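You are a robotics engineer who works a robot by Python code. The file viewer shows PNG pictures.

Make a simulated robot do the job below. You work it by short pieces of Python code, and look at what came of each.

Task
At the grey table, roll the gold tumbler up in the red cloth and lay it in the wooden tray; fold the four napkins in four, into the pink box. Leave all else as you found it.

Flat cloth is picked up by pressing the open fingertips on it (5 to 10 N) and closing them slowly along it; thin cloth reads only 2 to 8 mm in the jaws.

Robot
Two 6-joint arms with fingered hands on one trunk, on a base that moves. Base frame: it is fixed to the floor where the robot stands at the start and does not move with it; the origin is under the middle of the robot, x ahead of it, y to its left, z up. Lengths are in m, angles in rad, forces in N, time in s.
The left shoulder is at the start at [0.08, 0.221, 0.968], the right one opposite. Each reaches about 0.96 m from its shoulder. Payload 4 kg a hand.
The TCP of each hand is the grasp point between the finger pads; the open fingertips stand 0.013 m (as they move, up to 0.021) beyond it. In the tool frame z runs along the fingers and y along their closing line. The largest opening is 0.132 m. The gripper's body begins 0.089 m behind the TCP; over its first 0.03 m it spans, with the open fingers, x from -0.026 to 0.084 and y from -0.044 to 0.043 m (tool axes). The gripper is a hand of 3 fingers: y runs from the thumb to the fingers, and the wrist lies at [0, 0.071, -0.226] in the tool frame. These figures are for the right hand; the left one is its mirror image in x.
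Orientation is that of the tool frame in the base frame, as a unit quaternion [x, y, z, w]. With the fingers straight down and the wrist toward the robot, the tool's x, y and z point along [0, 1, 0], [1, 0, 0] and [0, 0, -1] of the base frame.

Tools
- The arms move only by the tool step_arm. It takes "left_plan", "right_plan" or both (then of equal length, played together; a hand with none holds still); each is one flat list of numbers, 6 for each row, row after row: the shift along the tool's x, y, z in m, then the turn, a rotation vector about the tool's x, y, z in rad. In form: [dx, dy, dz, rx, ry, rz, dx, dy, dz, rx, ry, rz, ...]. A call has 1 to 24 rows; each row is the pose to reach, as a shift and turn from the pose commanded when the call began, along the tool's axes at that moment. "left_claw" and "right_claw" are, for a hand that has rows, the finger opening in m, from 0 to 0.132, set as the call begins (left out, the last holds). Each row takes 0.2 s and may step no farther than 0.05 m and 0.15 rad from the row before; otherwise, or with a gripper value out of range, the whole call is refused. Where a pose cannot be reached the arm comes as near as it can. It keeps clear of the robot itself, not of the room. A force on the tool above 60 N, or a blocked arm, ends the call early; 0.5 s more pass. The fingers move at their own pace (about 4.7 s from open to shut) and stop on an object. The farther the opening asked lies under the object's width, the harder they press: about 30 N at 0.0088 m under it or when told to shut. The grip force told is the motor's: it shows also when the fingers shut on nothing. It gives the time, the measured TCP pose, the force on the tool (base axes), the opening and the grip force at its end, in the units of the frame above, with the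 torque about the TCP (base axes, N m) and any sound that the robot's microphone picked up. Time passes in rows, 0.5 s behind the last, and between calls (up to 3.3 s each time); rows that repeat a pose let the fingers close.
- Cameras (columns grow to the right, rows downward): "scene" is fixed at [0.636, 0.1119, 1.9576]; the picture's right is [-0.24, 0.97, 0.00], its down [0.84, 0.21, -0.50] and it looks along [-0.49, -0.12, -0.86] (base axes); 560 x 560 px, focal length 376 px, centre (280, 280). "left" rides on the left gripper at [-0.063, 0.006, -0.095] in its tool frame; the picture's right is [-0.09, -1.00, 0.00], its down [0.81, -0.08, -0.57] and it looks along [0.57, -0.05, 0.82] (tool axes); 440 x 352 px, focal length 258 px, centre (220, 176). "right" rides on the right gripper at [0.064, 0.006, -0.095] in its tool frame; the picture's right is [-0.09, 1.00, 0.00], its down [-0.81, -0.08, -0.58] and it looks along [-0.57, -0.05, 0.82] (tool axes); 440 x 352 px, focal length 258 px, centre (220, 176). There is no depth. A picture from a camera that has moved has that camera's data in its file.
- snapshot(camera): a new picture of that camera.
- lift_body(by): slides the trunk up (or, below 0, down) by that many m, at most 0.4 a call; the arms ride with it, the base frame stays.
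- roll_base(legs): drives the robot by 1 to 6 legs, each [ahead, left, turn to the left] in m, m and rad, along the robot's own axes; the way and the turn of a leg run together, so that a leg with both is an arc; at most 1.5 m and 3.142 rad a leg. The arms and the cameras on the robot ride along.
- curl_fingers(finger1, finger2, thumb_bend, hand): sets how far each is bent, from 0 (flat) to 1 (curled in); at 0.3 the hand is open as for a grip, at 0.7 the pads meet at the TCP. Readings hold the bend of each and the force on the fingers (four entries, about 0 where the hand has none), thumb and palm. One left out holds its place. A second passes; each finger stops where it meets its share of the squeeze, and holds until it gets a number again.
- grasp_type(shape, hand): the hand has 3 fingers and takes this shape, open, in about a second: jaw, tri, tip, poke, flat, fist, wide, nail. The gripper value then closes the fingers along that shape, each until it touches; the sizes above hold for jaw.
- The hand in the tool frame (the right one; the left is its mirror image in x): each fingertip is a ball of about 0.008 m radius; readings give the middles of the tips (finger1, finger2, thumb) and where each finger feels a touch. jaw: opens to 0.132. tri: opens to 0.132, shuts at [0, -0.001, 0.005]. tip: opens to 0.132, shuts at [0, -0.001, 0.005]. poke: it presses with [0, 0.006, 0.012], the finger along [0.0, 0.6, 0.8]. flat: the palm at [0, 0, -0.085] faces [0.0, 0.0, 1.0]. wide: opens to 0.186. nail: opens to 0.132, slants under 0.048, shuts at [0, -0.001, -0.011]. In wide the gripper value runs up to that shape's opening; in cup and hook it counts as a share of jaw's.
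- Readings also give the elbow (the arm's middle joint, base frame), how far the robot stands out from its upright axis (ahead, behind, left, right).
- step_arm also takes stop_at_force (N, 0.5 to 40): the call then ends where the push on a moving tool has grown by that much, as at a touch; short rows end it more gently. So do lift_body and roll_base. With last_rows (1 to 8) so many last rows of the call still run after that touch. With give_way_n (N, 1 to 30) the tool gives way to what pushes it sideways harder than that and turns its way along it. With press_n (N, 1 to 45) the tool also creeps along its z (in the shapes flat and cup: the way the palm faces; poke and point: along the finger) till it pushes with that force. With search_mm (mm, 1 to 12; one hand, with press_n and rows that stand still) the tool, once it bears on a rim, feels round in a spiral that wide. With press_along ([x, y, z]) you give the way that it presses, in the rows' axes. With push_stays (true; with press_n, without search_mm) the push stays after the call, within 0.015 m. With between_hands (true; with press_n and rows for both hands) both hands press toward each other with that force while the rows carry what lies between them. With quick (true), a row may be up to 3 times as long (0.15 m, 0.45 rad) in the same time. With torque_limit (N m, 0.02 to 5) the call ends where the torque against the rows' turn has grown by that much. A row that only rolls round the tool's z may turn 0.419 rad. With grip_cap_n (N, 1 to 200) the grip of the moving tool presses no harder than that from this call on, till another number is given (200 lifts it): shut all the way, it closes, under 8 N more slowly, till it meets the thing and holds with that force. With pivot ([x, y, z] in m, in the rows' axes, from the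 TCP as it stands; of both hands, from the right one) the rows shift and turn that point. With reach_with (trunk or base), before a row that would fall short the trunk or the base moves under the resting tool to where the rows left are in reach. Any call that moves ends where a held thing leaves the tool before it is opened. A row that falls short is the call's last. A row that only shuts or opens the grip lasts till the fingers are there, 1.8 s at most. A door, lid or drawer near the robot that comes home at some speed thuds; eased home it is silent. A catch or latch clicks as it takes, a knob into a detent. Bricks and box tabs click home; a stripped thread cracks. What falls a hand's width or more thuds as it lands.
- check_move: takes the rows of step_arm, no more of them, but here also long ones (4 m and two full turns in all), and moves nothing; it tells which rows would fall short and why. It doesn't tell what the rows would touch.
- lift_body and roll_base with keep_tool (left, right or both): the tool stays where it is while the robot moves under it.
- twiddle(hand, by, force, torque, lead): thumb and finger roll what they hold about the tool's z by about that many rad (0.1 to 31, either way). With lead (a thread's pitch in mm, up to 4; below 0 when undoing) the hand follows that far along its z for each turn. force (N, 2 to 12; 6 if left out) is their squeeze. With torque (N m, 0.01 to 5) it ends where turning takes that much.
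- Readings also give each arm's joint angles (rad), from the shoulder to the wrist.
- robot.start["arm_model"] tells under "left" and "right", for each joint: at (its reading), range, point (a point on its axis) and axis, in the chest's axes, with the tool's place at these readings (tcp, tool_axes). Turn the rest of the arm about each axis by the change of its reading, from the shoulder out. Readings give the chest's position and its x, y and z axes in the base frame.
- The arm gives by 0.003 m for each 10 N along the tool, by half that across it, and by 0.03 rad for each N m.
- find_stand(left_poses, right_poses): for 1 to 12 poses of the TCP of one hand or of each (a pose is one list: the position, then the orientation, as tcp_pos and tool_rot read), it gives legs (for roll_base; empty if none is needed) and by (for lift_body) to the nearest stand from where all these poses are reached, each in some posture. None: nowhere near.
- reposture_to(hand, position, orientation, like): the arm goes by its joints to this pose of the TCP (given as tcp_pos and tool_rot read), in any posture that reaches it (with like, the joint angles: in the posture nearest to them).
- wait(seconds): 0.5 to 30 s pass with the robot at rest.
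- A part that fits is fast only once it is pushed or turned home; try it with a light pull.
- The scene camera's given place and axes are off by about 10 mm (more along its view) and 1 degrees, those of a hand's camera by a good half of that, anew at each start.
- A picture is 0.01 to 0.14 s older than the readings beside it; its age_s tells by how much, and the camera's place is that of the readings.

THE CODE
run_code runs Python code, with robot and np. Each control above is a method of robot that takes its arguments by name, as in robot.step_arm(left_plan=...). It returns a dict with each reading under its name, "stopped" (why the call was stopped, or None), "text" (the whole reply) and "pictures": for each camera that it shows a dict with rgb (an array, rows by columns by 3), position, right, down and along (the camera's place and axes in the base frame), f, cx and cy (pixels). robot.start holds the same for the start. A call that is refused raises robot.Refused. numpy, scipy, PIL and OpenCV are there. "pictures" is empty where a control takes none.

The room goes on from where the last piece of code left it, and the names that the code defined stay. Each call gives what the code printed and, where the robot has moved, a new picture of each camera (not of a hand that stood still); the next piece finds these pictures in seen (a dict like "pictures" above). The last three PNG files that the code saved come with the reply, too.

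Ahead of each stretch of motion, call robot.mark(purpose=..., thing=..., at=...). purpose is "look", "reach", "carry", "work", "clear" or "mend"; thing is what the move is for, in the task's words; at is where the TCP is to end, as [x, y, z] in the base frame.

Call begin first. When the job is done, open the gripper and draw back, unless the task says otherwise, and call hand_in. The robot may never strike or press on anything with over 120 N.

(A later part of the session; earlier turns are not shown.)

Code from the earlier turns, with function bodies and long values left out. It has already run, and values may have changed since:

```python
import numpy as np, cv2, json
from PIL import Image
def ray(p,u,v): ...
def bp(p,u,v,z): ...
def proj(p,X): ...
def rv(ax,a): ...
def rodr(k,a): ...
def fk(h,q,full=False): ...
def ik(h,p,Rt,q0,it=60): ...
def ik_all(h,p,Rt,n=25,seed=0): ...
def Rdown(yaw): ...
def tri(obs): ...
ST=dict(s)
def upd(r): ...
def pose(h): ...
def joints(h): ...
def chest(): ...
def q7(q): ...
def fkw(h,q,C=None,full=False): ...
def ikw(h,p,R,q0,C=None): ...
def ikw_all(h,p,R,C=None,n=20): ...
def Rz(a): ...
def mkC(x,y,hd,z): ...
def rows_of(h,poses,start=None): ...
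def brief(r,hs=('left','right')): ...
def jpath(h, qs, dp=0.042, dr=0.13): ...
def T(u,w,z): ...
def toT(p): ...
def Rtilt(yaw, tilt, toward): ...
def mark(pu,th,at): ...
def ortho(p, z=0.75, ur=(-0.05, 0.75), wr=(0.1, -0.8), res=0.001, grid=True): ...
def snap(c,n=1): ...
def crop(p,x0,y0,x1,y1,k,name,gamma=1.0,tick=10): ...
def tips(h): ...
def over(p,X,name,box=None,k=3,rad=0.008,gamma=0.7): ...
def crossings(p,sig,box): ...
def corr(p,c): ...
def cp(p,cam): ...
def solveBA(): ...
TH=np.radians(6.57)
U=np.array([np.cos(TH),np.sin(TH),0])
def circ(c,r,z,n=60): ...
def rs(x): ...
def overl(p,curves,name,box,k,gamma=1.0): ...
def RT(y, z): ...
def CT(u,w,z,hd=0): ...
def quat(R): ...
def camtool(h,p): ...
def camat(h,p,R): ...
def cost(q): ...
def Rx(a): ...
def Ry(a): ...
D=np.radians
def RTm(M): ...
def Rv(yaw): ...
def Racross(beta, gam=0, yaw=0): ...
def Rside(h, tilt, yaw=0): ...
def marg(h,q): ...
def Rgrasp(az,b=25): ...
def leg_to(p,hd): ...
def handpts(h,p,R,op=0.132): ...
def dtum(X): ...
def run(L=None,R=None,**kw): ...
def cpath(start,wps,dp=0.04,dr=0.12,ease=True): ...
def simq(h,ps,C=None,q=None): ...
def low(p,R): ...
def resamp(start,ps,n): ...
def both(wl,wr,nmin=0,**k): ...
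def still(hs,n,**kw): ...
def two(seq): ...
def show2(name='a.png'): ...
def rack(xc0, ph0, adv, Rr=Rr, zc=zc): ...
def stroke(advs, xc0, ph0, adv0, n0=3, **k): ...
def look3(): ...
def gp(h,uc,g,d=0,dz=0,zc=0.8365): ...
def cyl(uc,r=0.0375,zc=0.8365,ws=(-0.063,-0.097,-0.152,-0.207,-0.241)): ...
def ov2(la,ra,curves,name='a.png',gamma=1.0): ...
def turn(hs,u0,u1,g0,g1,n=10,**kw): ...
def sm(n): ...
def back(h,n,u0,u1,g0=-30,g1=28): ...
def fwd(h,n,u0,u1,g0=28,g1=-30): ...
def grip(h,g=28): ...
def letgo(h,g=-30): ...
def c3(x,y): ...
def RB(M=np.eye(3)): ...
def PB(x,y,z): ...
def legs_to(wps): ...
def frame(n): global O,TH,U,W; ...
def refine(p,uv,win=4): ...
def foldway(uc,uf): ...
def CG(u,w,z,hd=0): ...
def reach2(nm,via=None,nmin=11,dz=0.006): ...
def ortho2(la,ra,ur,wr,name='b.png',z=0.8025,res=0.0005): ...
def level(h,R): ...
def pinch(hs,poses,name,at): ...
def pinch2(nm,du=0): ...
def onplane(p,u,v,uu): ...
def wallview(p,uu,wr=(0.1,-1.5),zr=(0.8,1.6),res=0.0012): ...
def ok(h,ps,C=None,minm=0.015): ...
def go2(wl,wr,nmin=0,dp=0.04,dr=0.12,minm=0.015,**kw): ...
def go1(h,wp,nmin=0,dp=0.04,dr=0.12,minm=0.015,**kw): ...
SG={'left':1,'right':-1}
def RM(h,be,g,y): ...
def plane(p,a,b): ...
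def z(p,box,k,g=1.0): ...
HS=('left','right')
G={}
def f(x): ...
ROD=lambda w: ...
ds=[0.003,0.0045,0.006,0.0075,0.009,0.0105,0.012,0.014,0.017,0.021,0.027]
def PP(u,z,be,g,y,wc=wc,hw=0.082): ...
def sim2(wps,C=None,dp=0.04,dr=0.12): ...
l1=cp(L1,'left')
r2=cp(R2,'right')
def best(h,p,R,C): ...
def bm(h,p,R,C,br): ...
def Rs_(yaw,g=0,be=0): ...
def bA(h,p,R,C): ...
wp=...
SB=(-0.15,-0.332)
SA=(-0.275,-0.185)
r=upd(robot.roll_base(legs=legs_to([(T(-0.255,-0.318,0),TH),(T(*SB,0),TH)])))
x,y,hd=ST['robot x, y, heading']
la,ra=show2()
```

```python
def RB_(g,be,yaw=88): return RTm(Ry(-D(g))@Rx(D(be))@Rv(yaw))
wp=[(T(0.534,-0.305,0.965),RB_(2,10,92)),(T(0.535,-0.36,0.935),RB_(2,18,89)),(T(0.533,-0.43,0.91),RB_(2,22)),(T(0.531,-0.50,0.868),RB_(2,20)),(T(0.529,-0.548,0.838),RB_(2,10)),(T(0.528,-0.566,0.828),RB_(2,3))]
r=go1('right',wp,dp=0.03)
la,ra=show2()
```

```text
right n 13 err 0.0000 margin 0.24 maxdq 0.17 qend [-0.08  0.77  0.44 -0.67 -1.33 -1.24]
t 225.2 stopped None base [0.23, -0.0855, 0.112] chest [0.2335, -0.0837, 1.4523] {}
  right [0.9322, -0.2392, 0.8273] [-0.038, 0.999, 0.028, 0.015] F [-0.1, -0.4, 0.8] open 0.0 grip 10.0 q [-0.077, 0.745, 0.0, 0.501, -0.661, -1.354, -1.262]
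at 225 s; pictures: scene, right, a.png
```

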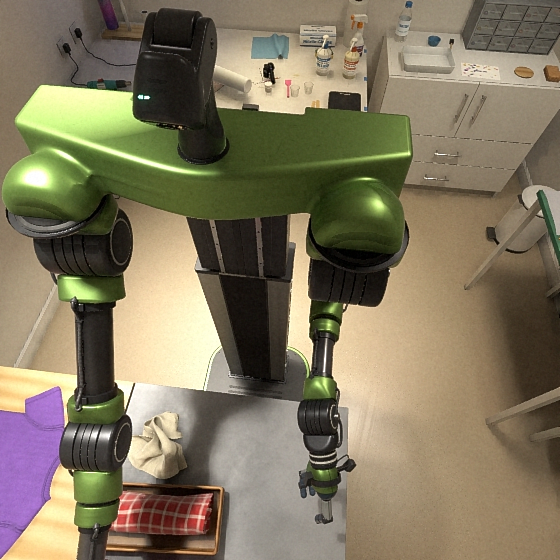

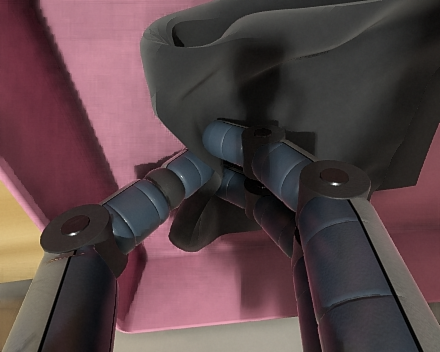

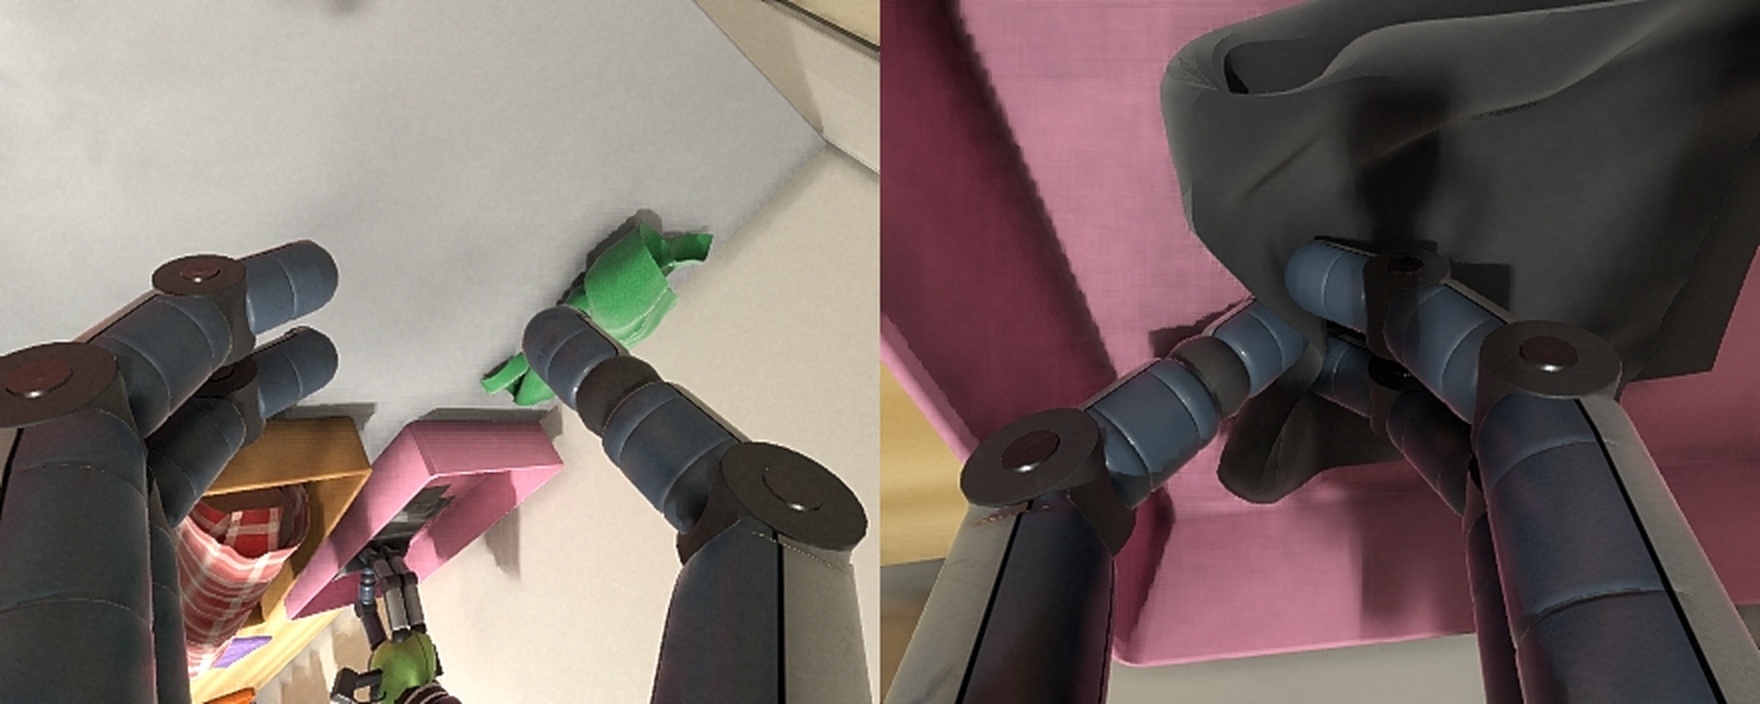

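```python
mark('clear','black napkin',T(0.47,-0.55,0.98))
p0,R0_=pose('right')
seq=[(T(0.528,-0.568,0.828),RB_(2,1)),(T(0.528,-0.571,0.829),RB_(2,0)),(T(0.528,-0.575,0.832),RB_(2,0)),(T(0.528,-0.58,0.838),RB_(2,0)),(T(0.528,-0.586,0.848),RB_(2,0)),(T(0.527,-0.59,0.865),RB_(2,0))]
seq+=cpath(seq[-1],[(T(0.52,-0.58,0.91),RB_(2,0)),(T(0.50,-0.55,0.98),RB_(2,0,96))])
assert ok('right',seq)
r=run(R=seq,right_claw=0.03)
la,ra=show2()
Image.fromarray(ortho(ra,0.812,(0.42,0.66),(-0.30,-0.66),0.0004)).save('b.png')
```

```text
right n 10 err 0.0000 margin 0.23 maxdq 0.19 qend [-0.13  0.53  1.32 -0.72 -1.77 -1.71]
t 227.9 stopped None base [0.23, -0.0855, 0.112] chest [0.2331, -0.0836, 1.4523] {}
  right [0.9018, -0.2246, 0.9806] [-0.112, 0.994, 0.001, 0.017] F [0.2, -0.8, -0.1] open 0.0316 grip 0.0 q [-0.134, 0.522, 0.0, 1.337, -0.719, -1.778, -1.719]
at 228 s; pictures: scene, right, a.png, b.png
```

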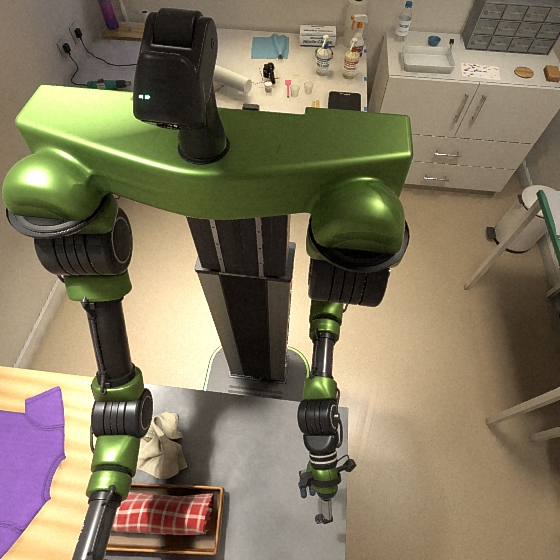

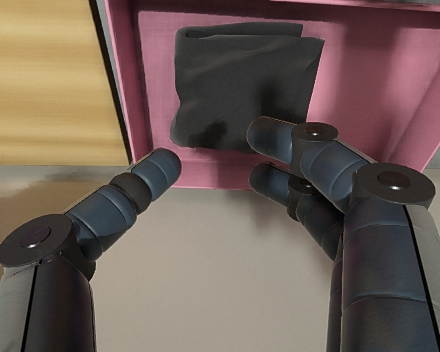

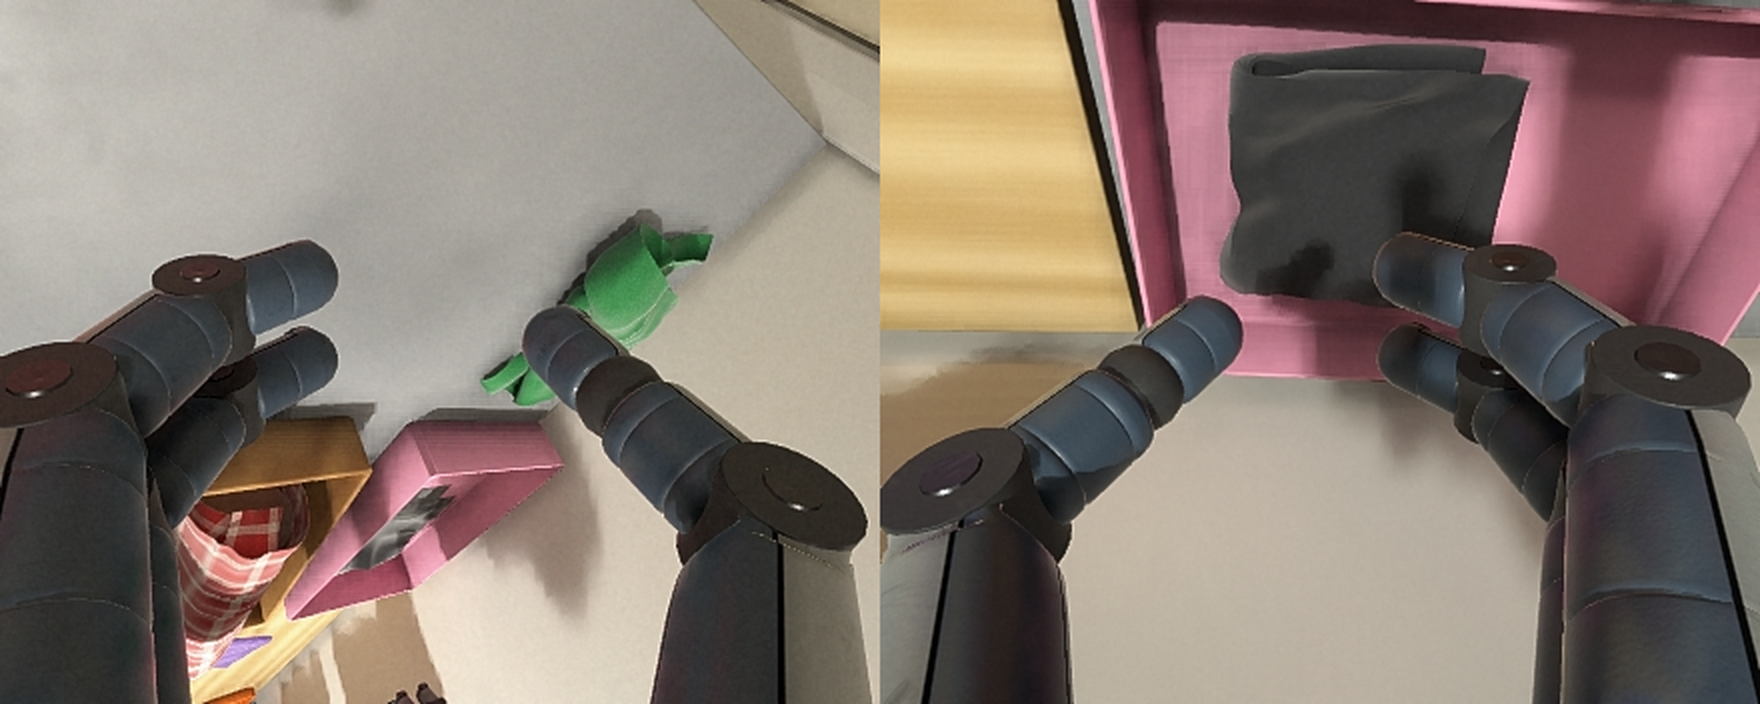

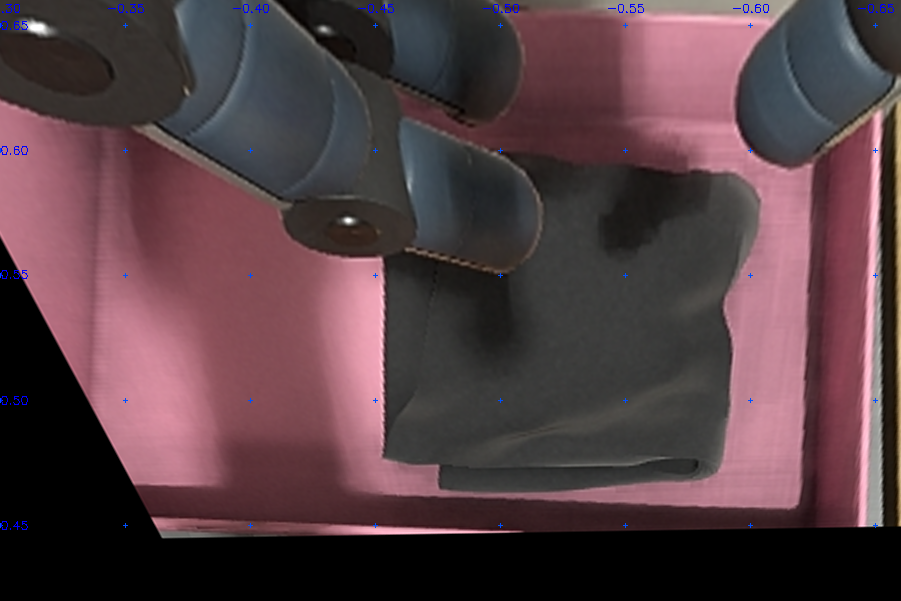

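```python
wb=-0.48
BE={'left':-8,'right':-16}; YA={'left':0,'right':18}
def GB(h,u,z,g,dw=0,dy=0): return (T(u,wb+SG[h]*(0.08+dw),z),RM(h,BE[h],g,YA[h]+dy))
wr_=[(T(0.44,-0.56,1.02),RTm(Ry(-D(12))@Rv(120))),(T(0.43,-0.57,1.2),RM('right',-14,30,32)),GB('right',0.44,1.42,36,0,6),GB('right',0.48,1.495,30,0,3),GB('right',0.54,1.478,20)]
wl_=[(T(0.36,-0.16,1.05),RM('left',-12,28,18)),(T(0.43,-0.28,1.25),RM('left',-10,34,10)),GB('left',0.44,1.42,36,0.02,6),GB('left',0.48,1.495,30,0,3),GB('left',0.54,1.478,20)]
for i in range(1,6):
    print(simq('left',cpath(pose('left'),wl_[:i]))); print('   ',simq('right',cpath(pose('right'),wr_[:i])))
```

```text
n 5 err 0.0000 margin 0.25 maxdq 0.09 qend [-0.21 -0.24  2.32 -0.41 -0.94 -2.56]
    n 5 err 0.0000 margin 0.27 maxdq 0.13 qend [-0.13  0.22  1.88 -0.66 -1.57 -2.08]
n 11 err 0.0000 margin 0.22 maxdq 0.09 qend [-0.47  0.33  2.32 -0.5  -1.41 -2.76]
    n 10 err 0.0000 margin 0.20 maxdq 0.17 qend [-0.09  0.19  2.36 -0.43 -1.36 -2.67]
n 16 err 0.0000 margin 0.10 maxdq 0.10 qend [-0.67  0.84  2.1  -0.65 -1.65 -2.9 ]
    n 16 err 0.0000 margin 0.08 maxdq 0.16 qend [-0.04  0.77  2.4  -0.24 -1.82 -2.92]
n 18 err 0.0000 margin 0.09 maxdq 0.13 qend [-0.61  1.13  1.81 -0.53 -1.74 -2.91]
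    n 18 err 0.0000 margin 0.07 maxdq 0.16 qend [ 0.01  1.06  2.12 -0.14 -1.93 -2.89]
n 20 err 0.0000 margin 0.08 maxdq 0.18 qend [-0.5   1.23  1.51 -0.33 -1.71 -2.85]
    n 20 err 0.0000 margin 0.07 maxdq 0.18 qend [ 0.05  1.14  1.81 -0.02 -1.87 -2.84]
at 228 s; pictures: none, as the robot has not moved
```

```python
mark('reach','brown napkin',T(0.553,-0.40,1.44))
r=go2(wl_,wr_,left_claw=0.05,right_claw=0.05)
la,ra=show2()
ov2(la,ra,[np.array([ROD(w) for w in np.linspace(-0.02,-0.64,20)])],gamma=0.9)
```

```text
left n 20 err 0.0000 margin 0.08 maxdq 0.18 qend [-0.5   1.23  1.51 -0.33 -1.71 -2.85]
right n 20 err 0.0000 margin 0.07 maxdq 0.18 qend [ 0.05  1.14  1.81 -0.02 -1.87 -2.84]
t 233.2 stopped None base [0.23, -0.0855, 0.112] chest [0.236, -0.0849, 1.4523] {}
  left [0.9247, -0.0712, 1.4777] [0.726, -0.662, 0.167, -0.083] F [0.3, 0.7, 0.2] open 0.0501 grip 0.0 q [-0.503, 1.227, 0.0, 1.536, -0.335, -1.728, -2.848]
  right [0.9431, -0.2299, 1.4774] [-0.636, 0.739, -0.049, 0.215] F [-0.8, -0.1, -0.6] open 0.0507 grip 0.1 q [0.04, 1.134, 0.0, 1.833, -0.033, -1.883, -2.843]
at 233 s; pictures: scene, right, left, a.png
```

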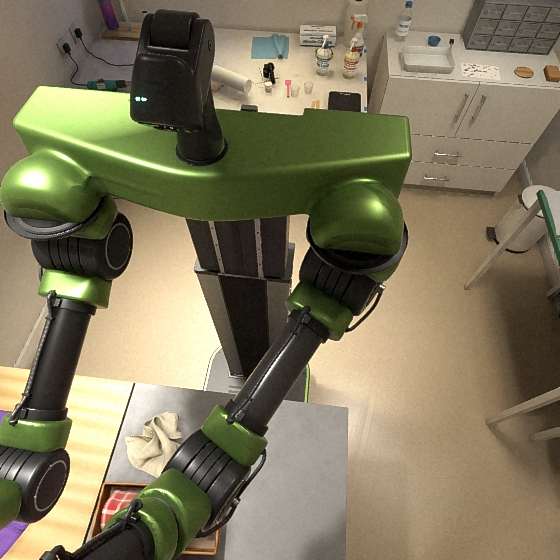

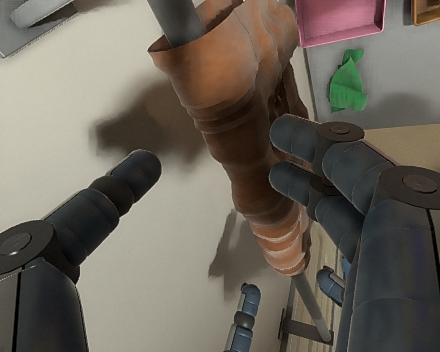

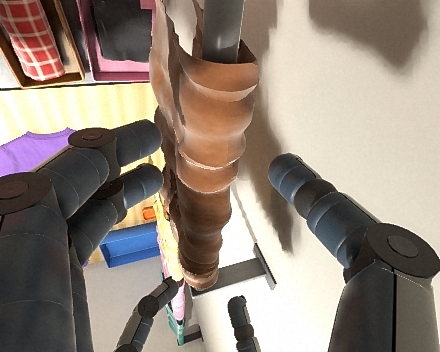

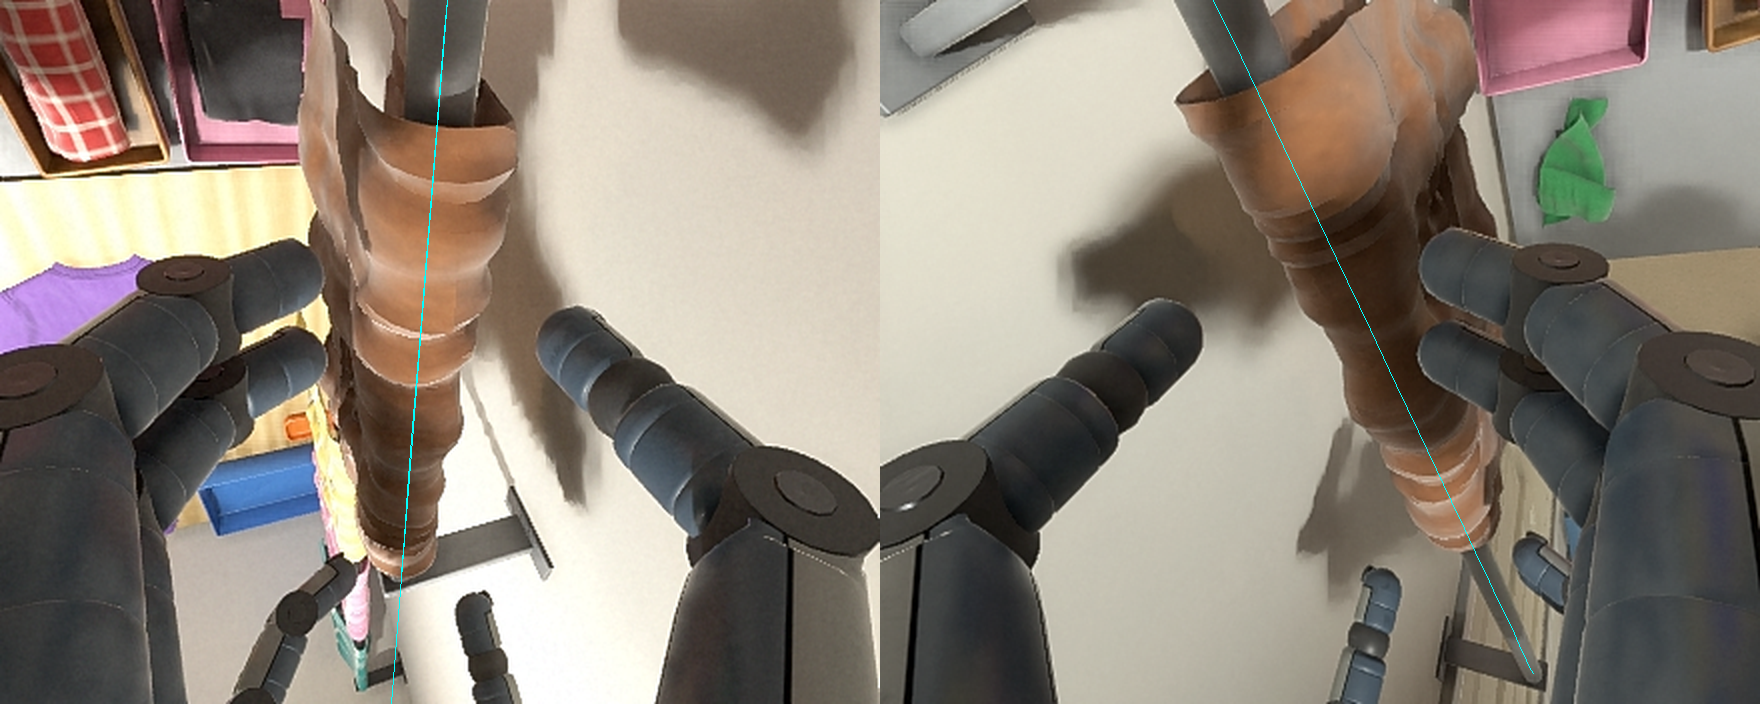

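```python
XL,res=tri([(la,228,64),(ra,291,275.5)]); print(toT(XL).round(4),res)
XR,res=tri([(la,203,290),(ra,166,50)]); print(toT(XR).round(4),res)
wb=(toT(XL)[1]+toT(XR)[1])/2; print(wb)
assert abs(wb+0.48)<0.012
for h in HS:
    R=RM(h,BE[h],20,YA[h]); w=wb+SG[h]*0.08
    G[h]=(ROD(w)-U*0.0005-R[:,2]*(0.005+0.006),R)
mark('reach','brown napkin',G['left'][0])
r=go2([G['left']],[G['right']],nmin=3,stop_at_force=8)
if r['stopped'] is None:
    r=still(HS,4,grip_cap_n=8,left_claw=0.0,right_claw=0.0)
    for h in HS: print(h,ST[h+'_fingertips'])
la,ra=show2()
```

```text
[ 0.5522 -0.3607  1.4475] [[-2.5, -0.5], [-1.1, 0.2]]
[ 0.555  -0.6022  1.4488] [[1.0, 0.4], [2.6, -1.1]]
-0.4814369333366508
left n 3 err 0.0000 margin 0.16 maxdq 0.04 qend [-0.49  1.15  1.54 -0.32 -1.66 -2.83]
right n 3 err 0.0000 margin 0.16 maxdq 0.04 qend [ 0.05  1.05  1.83 -0.02 -1.8  -2.84]
t 236.3 stopped None base [0.23, -0.0855, 0.112] chest [0.2361, -0.085, 1.4523] {}
  left [0.9352, -0.0714, 1.4401] [0.726, -0.662, 0.167, -0.083] F [0.7, 0.9, 0.5] open 0.0501 grip 0.3 q [-0.496, 1.152, 0.0, 1.553, -0.326, -1.672, -2.833]
  right [0.9547, -0.2319, 1.4394] [-0.635, 0.74, -0.044, 0.216] F [-0.9, -0.5, -0.8] open 0.0507 grip 0.1 q [0.049, 1.051, 0.0, 1.845, -0.017, -1.813, -2.833]
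t 239.3 stopped None base [0.2299, -0.0855, 0.112] chest [0.2319, -0.0851, 1.4523] {}
  left [0.932, -0.0712, 1.442] [0.726, -0.662, 0.167, -0.083] F [-4.1, 0.9, 3.8] open 0.0081 grip 4.8 q [-0.492, 1.154, 0.0, 1.548, -0.323, -1.67, -2.833]
  right [0.9516, -0.2325, 1.4422] [-0.636, 0.739, -0.044, 0.216] F [-6.4, -0.8, 2.9] open 0.0101 grip 5.3 q [0.052, 1.054, 0.0, 1.838, -0.014, -1.813, -2.834]
left [[-0.0117, 0.0121, 0.0073], [0.0116, 0.0093, 0.006], [0.0006, -0.0182, 0.0042]]
right [[0.0118, 0.0109, 0.0058], [-0.0114, 0.0152, 0.0059], [0.0001, -0.0159, 0.0039]]
at 240 s; pictures: scene, right, left, a.png
```

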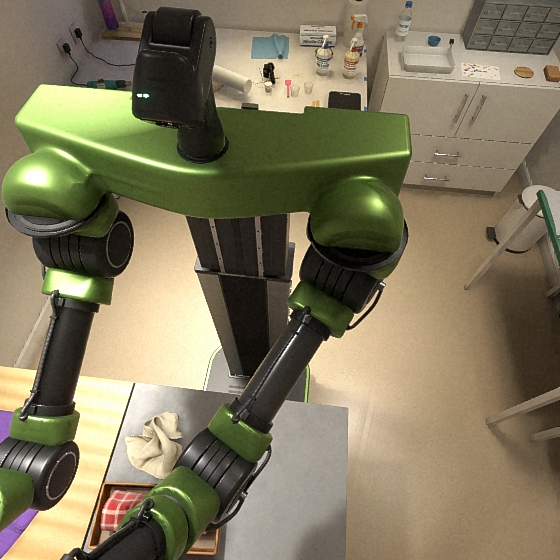

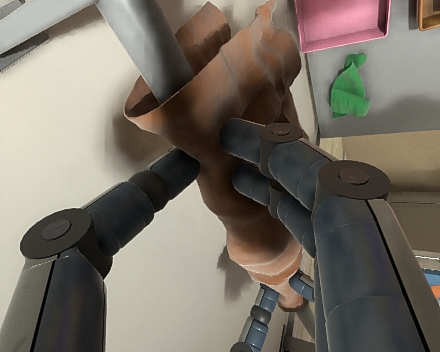

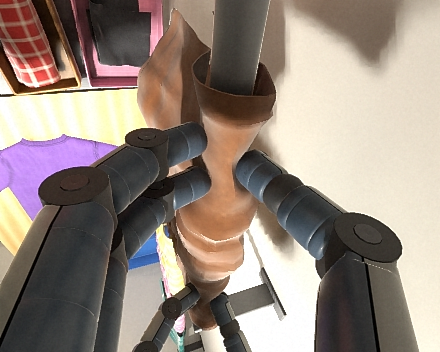

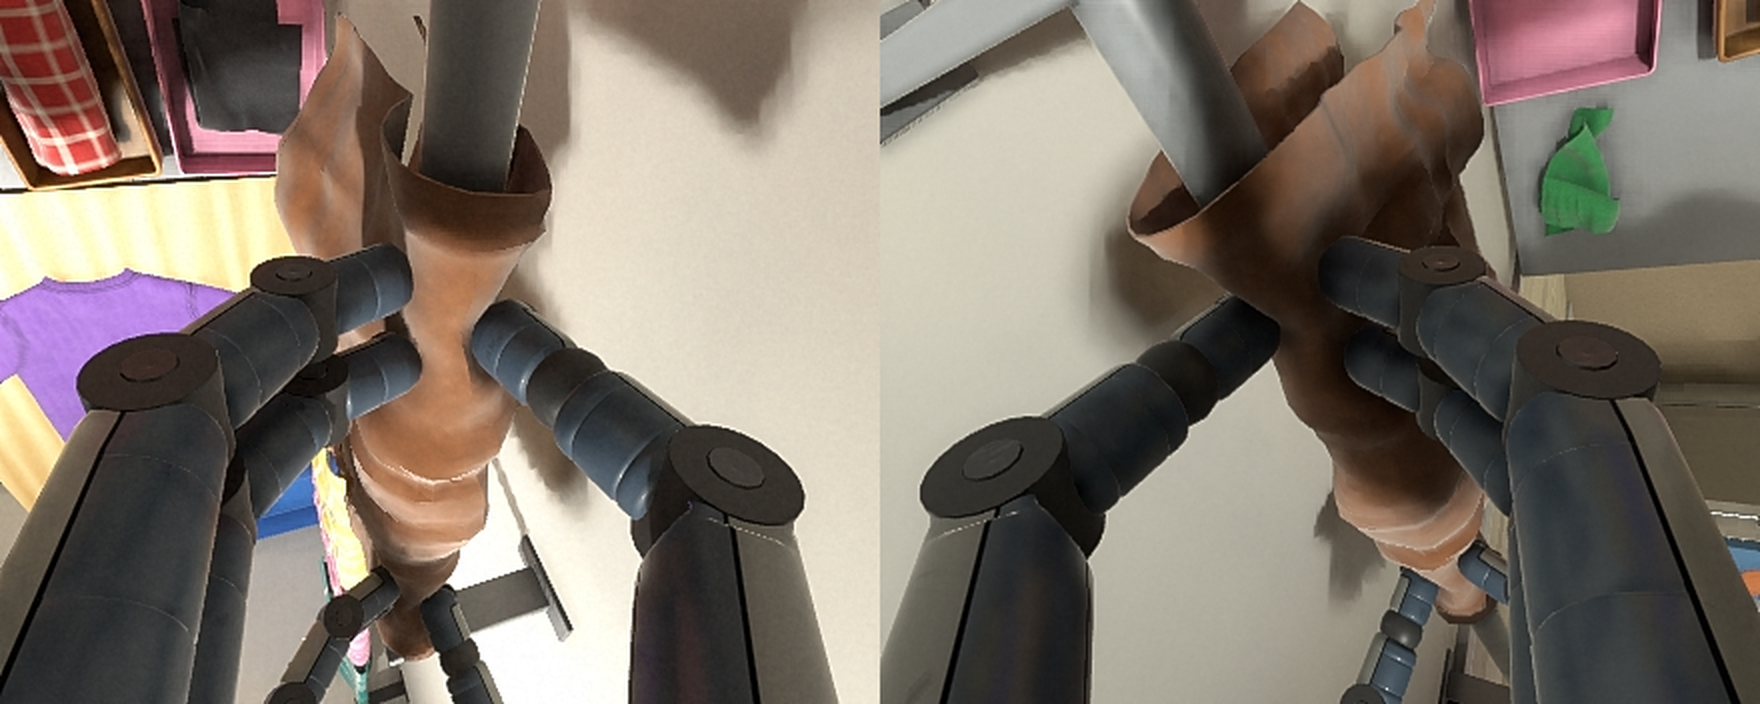

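```python
mark('carry','brown napkin',T(0.18,-0.076,0.825))
pl_={h:[(G[h][0]-U*0.002-G[h][1][:,2]*d,G[h][1]) for d in ds] for h in HS}
r=run(L=pl_['left'],R=pl_['right'],grip_cap_n=10,left_claw=0.0,right_claw=0.0)
for h in HS: print(h,ST[h+'_fingertips'],toT(pose(h)[0]).round(4))
la,ra=show2()
def GB(h,u,z,g,dy=0,hw=0.082): return (T(u,wb+SG[h]*hw,z),RM(h,BE[h],g,YA[h]+dy))
up={h:[GB(h,0.547,1.49,22,1),GB(h,0.545,1.535,25,3),GB(h,0.54,1.578,28,5)] for h in HS}
for h in HS: print(simq(h,cpath(pose(h),up[h])))
```

```text
t 242.6 stopped None base [0.23, -0.0855, 0.112] chest [0.2359, -0.085, 1.4523] {}
  left [0.9283, -0.0682, 1.4624] [0.722, -0.667, 0.163, -0.085] F [0.7, 0.9, 0.1] open 0.0008 grip 10.7 q [-0.494, 1.196, 0.0, 1.548, -0.321, -1.71, -2.857]
  right [0.9473, -0.2374, 1.4609] [-0.637, 0.739, -0.047, 0.215] F [-1.0, 0.3, -0.9] open 0.0039 grip 10.2 q [0.059, 1.098, 0.0, 1.843, -0.01, -1.857, -2.845]
left [[-0.0121, 0.0021, 0.0043], [0.0117, 0.0011, 0.0045], [-0.0004, -0.0097, 0.0023]] [ 0.544  -0.3968  1.4624]
right [[0.0117, 0.0043, 0.0043], [-0.012, 0.0064, 0.0039], [0.0, -0.008, 0.0018]] [ 0.5435 -0.5671  1.4609]
n 4 err 0.0000 margin 0.14 maxdq 0.06 qend [-0.55  1.4   1.44 -0.48 -1.68 -2.86]
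n 4 err 0.0000 margin 0.13 maxdq 0.07 qend [-0.    1.33  1.75 -0.17 -1.86 -2.87]
at 243 s; pictures: scene, right, left, a.png
```

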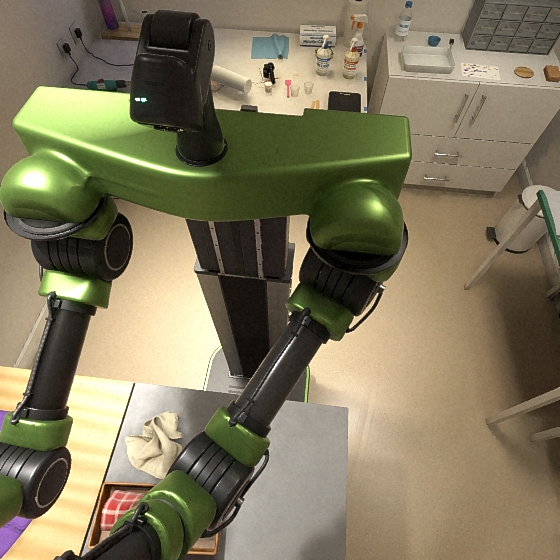

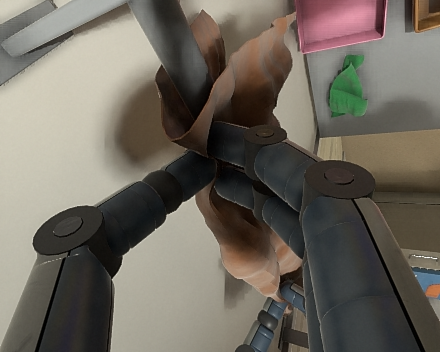

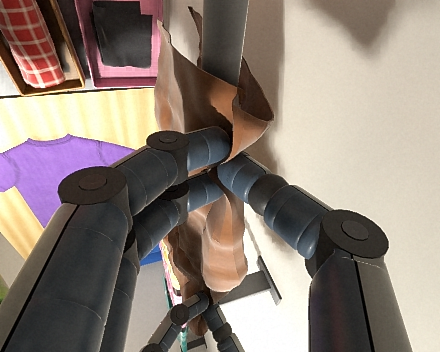

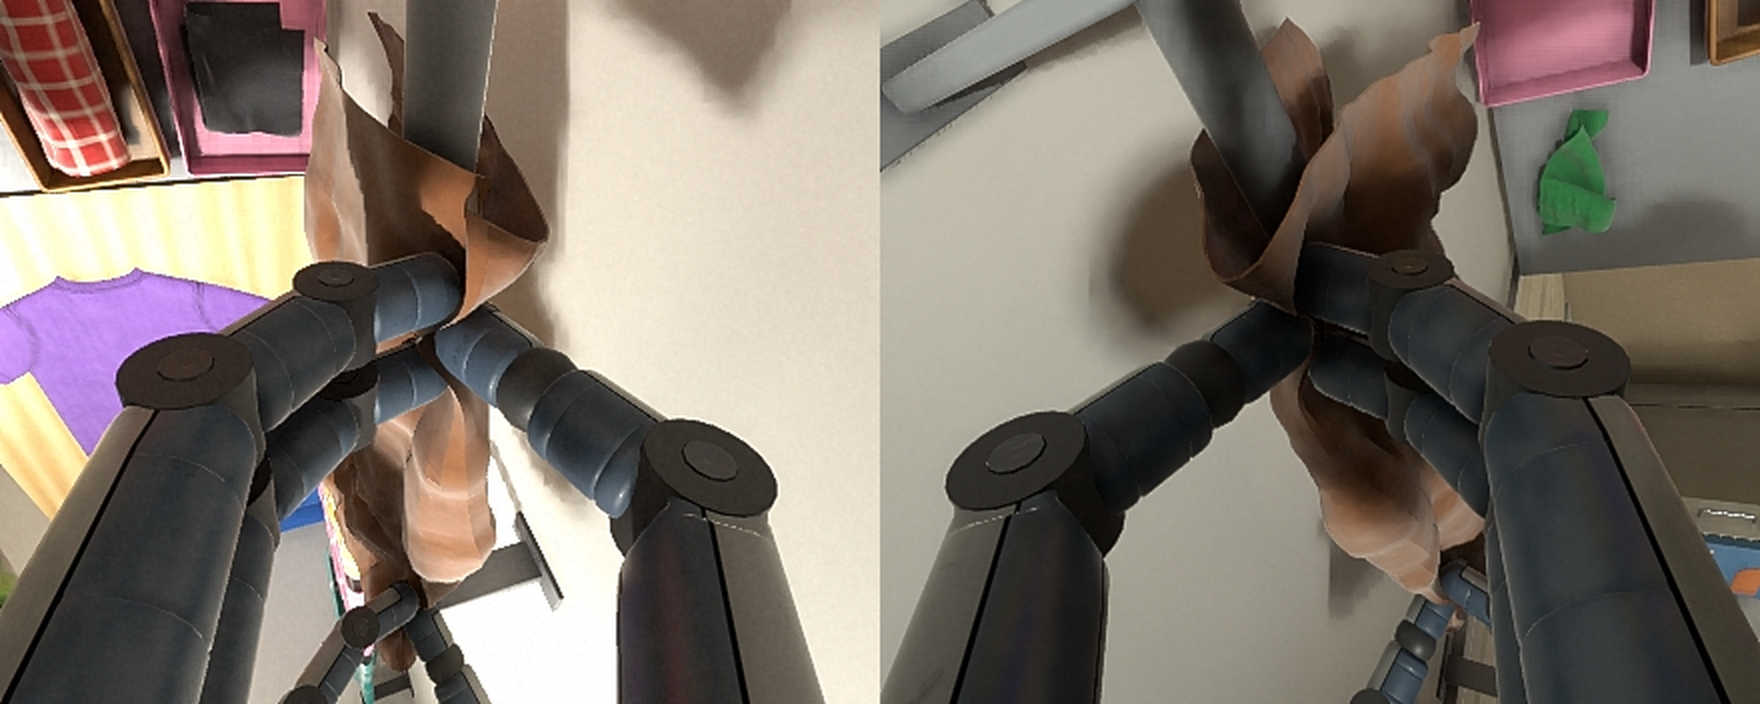

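```python
up={h:[GB(h,0.546,1.49,22,1,0.085),GB(h,0.545,1.535,25,3,0.085),GB(h,0.54,1.58,28,5,0.085)] for h in HS}
r=go2(up['left'],up['right'],dp=0.03)
for h in HS: print(h,ST[h+'_fingertips'])
r=upd(robot.roll_base(legs=legs_to([(T(-0.258,-0.318,0),TH),(T(*SA,0),TH)]))); brief(r,HS)
def where():
    x,y,hd=ST['robot x, y, heading']; print('stand',toT(np.array([x,y,0]))[:2].round(4),round(np.degrees(hd-TH),2),'chest z',chest()[0][2].round(3),[toT(pose(h)[0]).round(4).tolist() for h in HS])
where()
la,ra=show2()
wl=-0.16
dn=[PP(0.42,1.48,-12,34,12,wc=-0.27,hw=0.085),PP(0.42,1.25,-12,33,12,wc=-0.19,hw=0.085),PP(0.425,0.99,-8,30,8,wc=-0.165,hw=0.085)]
lay=[PP(0.41,0.94,-6,32,5,wc=wl,hw=0.086),PP(0.355,0.912,-5,32,4,wc=wl,hw=0.086),PP(0.29,0.872,-5,30,3,wc=wl,hw=0.086),PP(0.24,0.838,-5,26,2,wc=wl,hw=0.086),PP(0.22,0.825,-5,24,2,wc=wl,hw=0.086)]
sim2(dn); sim2(dn+lay);
```

```text
left n 5 err 0.0000 margin 0.14 maxdq 0.05 qend [-0.54  1.41  1.44 -0.48 -1.69 -2.86]
right n 5 err 0.0000 margin 0.13 maxdq 0.05 qend [ 0.01  1.33  1.75 -0.16 -1.86 -2.87]
t 245.8 stopped None base [0.23, -0.0855, 0.112] chest [0.2361, -0.085, 1.4523] {}
  left [0.9239, -0.0675, 1.5801] [0.739, -0.624, 0.207, -0.144] F [0.9, -0.4, -0.2] open 0.0011 grip 9.9 q [-0.546, 1.405, 0.0, 1.452, -0.485, -1.691, -2.864]
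  right [0.9439, -0.2373, 1.5804] [-0.602, 0.75, -0.113, 0.249] F [-1.4, 1.4, -1.2] open 0.0039 grip 9.8 q [0.005, 1.335, 0.0, 1.752, -0.169, -1.871, -2.876]
left [[-0.0121, 0.0021, 0.0043], [0.0117, 0.0011, 0.0045], [-0.0004, -0.0097, 0.0023]]
right [[0.0117, 0.0043, 0.0043], [-0.012, 0.0064, 0.0039], [0.0, -0.008, 0.0018]]
t 249.1 stopped None base [0.0912, 0.0507, 0.114] chest [0.0976, 0.0459, 1.4522] {}
  left [0.7846, 0.0627, 1.5796] [0.741, -0.622, 0.207, -0.146] F [1.0, -0.4, 0.0] open 0.0011 grip 9.8 q [-0.55, 1.403, 0.0, 1.456, -0.494, -1.693, -2.862]
  right [0.8053, -0.1074, 1.5794] [-0.602, 0.751, -0.112, 0.249] F [-1.0, 1.8, -1.2] open 0.0039 grip 10.2 q [0.005, 1.335, 0.0, 1.754, -0.169, -1.871, -2.876]
stand [-0.274  -0.1829] -0.04 chest z 1.452 [[0.4162, -0.2504, 1.5796], [0.4173, -0.4217, 1.5794]]
L n 17 err 0.0000 margin 0.14 maxdq 0.13 qend [-0.23  0.2   1.64 -0.4  -0.66 -2.6 ]
R n 17 err 0.0000 margin 0.06 maxdq 0.10 qend [-0.33  0.24  1.59 -0.54 -0.7  -2.46]
L n 24 err 0.0000 margin 0.14 maxdq 0.13 qend [-0.35 -0.27  1.72 -0.7  -0.44 -2.26]
R n 24 err 0.0000 margin 0.06 maxdq 0.11 qend [-0.53 -0.21  1.67 -0.89 -0.58 -2.03]
at 249 s; pictures: scene, right, left, a.png
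```

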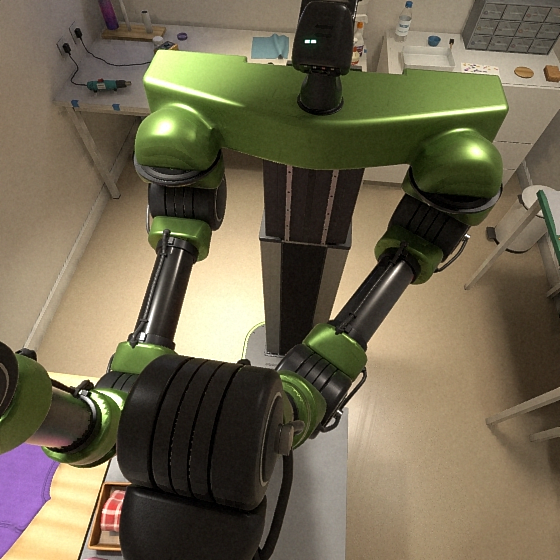

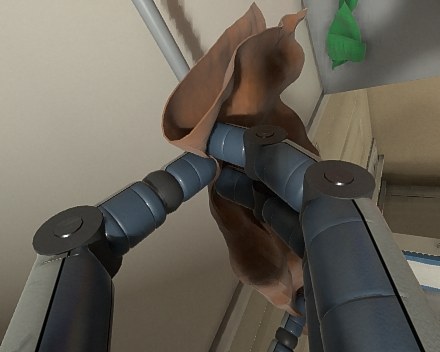

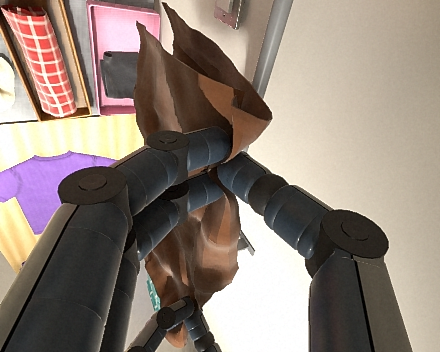

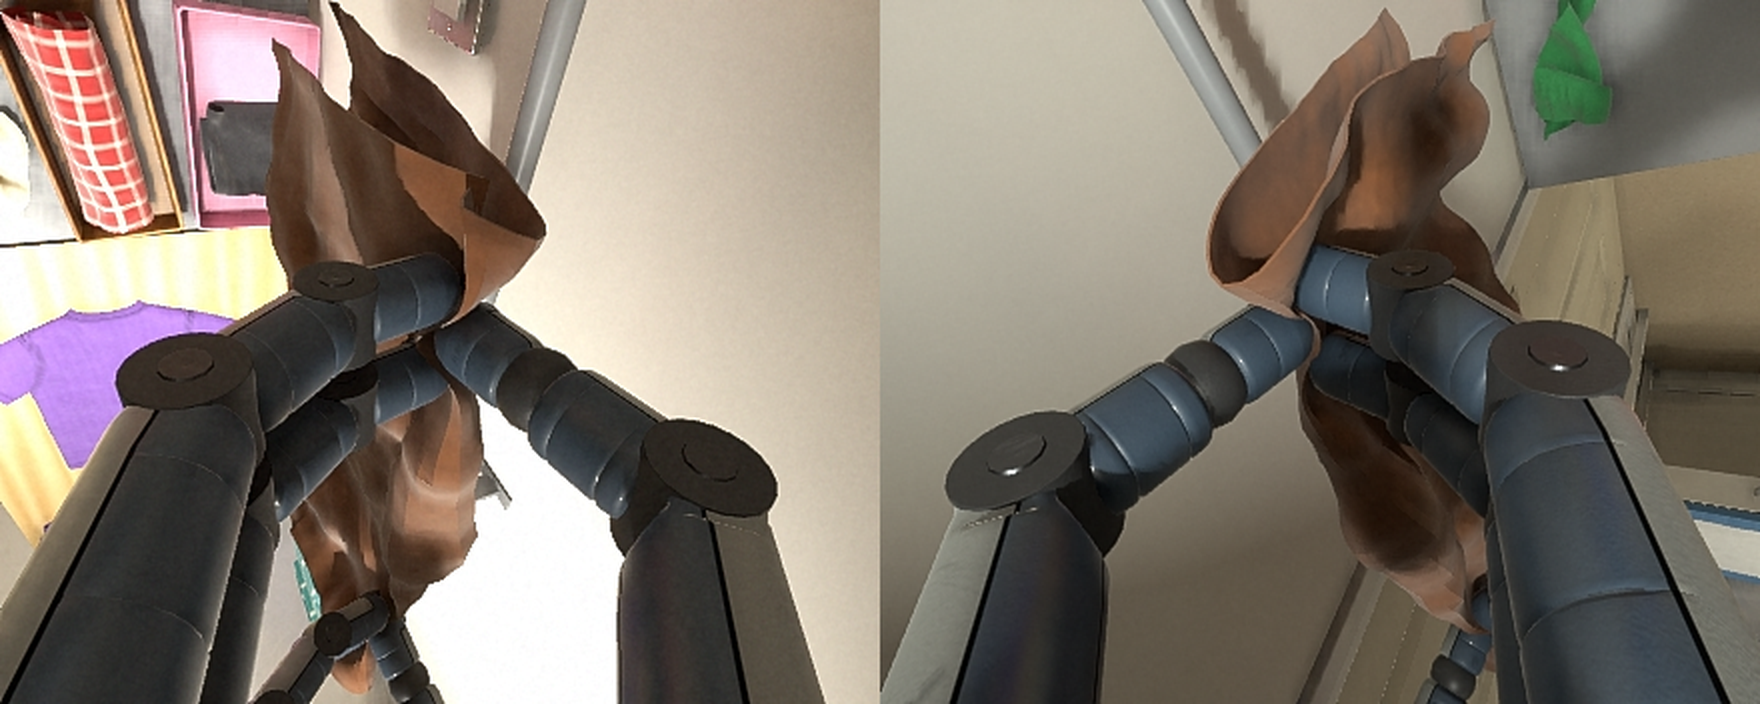

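```python
dn=[PP(0.42,1.48,-12,34,12,wc=-0.27,hw=0.085),PP(0.42,1.25,-12,33,12,wc=-0.19,hw=0.085),PP(0.43,1.0,-8,32,8,wc=-0.165,hw=0.085)]
lay=[PP(0.42,0.945,-6,35,5,wc=wl,hw=0.086),PP(0.355,0.914,-5,35,4,wc=wl,hw=0.086),PP(0.29,0.875,-5,32,3,wc=wl,hw=0.086),PP(0.24,0.839,-5,27,2,wc=wl,hw=0.086),PP(0.22,0.825,-5,24,2,wc=wl,hw=0.086)]
a,b=both([w['left'] for w in dn],[w['right'] for w in dn],dp=0.046)
a2=cpath(dn[-1]['left'],[w['left'] for w in lay],dp=0.03); b2=cpath(dn[-1]['right'],[w['right'] for w in lay],dp=0.03)
print(len(a),len(a2),len(b2))
r=go2([w['left'] for w in dn],[w['right'] for w in dn],dp=0.042)
r=go2([w['left'] for w in lay],[w['right'] for w in lay],dp=0.03)
la,ra=show2()
```

```text
14 11 11
left n 16 err 0.0000 margin 0.14 maxdq 0.14 qend [-0.24  0.21  1.65 -0.43 -0.64 -2.58]
right n 16 err 0.0000 margin 0.06 maxdq 0.11 qend [-0.34  0.24  1.6  -0.57 -0.68 -2.45]
t 254.4 stopped None base [0.091, 0.0508, 0.114] chest [0.0947, 0.0498, 1.4523] {}
  left [0.7791, 0.2345, 0.9996] [0.748, -0.6, 0.222, -0.175] F [1.2, 0.6, 0.2] open 0.0011 grip 9.9 q [-0.241, 0.209, 0.0, 1.646, -0.438, -0.649, -2.571]
  right [0.7994, 0.0665, 1.0005] [0.682, -0.674, 0.15, -0.24] F [-0.9, 0.7, -0.7] open 0.0039 grip 10.0 q [-0.33, 0.244, 0.0, 1.6, -0.559, -0.679, -2.45]
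left n 11 err 0.0000 margin 0.47 maxdq 0.10 qend [-0.36 -0.26  1.71 -0.71 -0.45 -2.25]
right n 11 err 0.0000 margin 0.63 maxdq 0.11 qend [-0.52 -0.21  1.67 -0.88 -0.57 -2.04]
t 257.3 stopped None base [0.091, 0.0508, 0.114] chest [0.0926, 0.0495, 1.4523] {}
  left [0.5699, 0.2155, 0.8252] [0.734, -0.645, 0.169, -0.131] F [1.1, 0.2, 0.7] open 0.0011 grip 9.6 q [-0.358, -0.264, 0.0, 1.716, -0.712, -0.445, -2.251]
  right [0.5896, 0.0428, 0.8242] [0.726, -0.653, 0.112, -0.183] F [-1.1, 1.1, -0.7] open 0.0039 grip 9.9 q [-0.51, -0.213, 0.0, 1.667, -0.881, -0.552, -2.044]
at 257 s; pictures: scene, right, left, a.png
```

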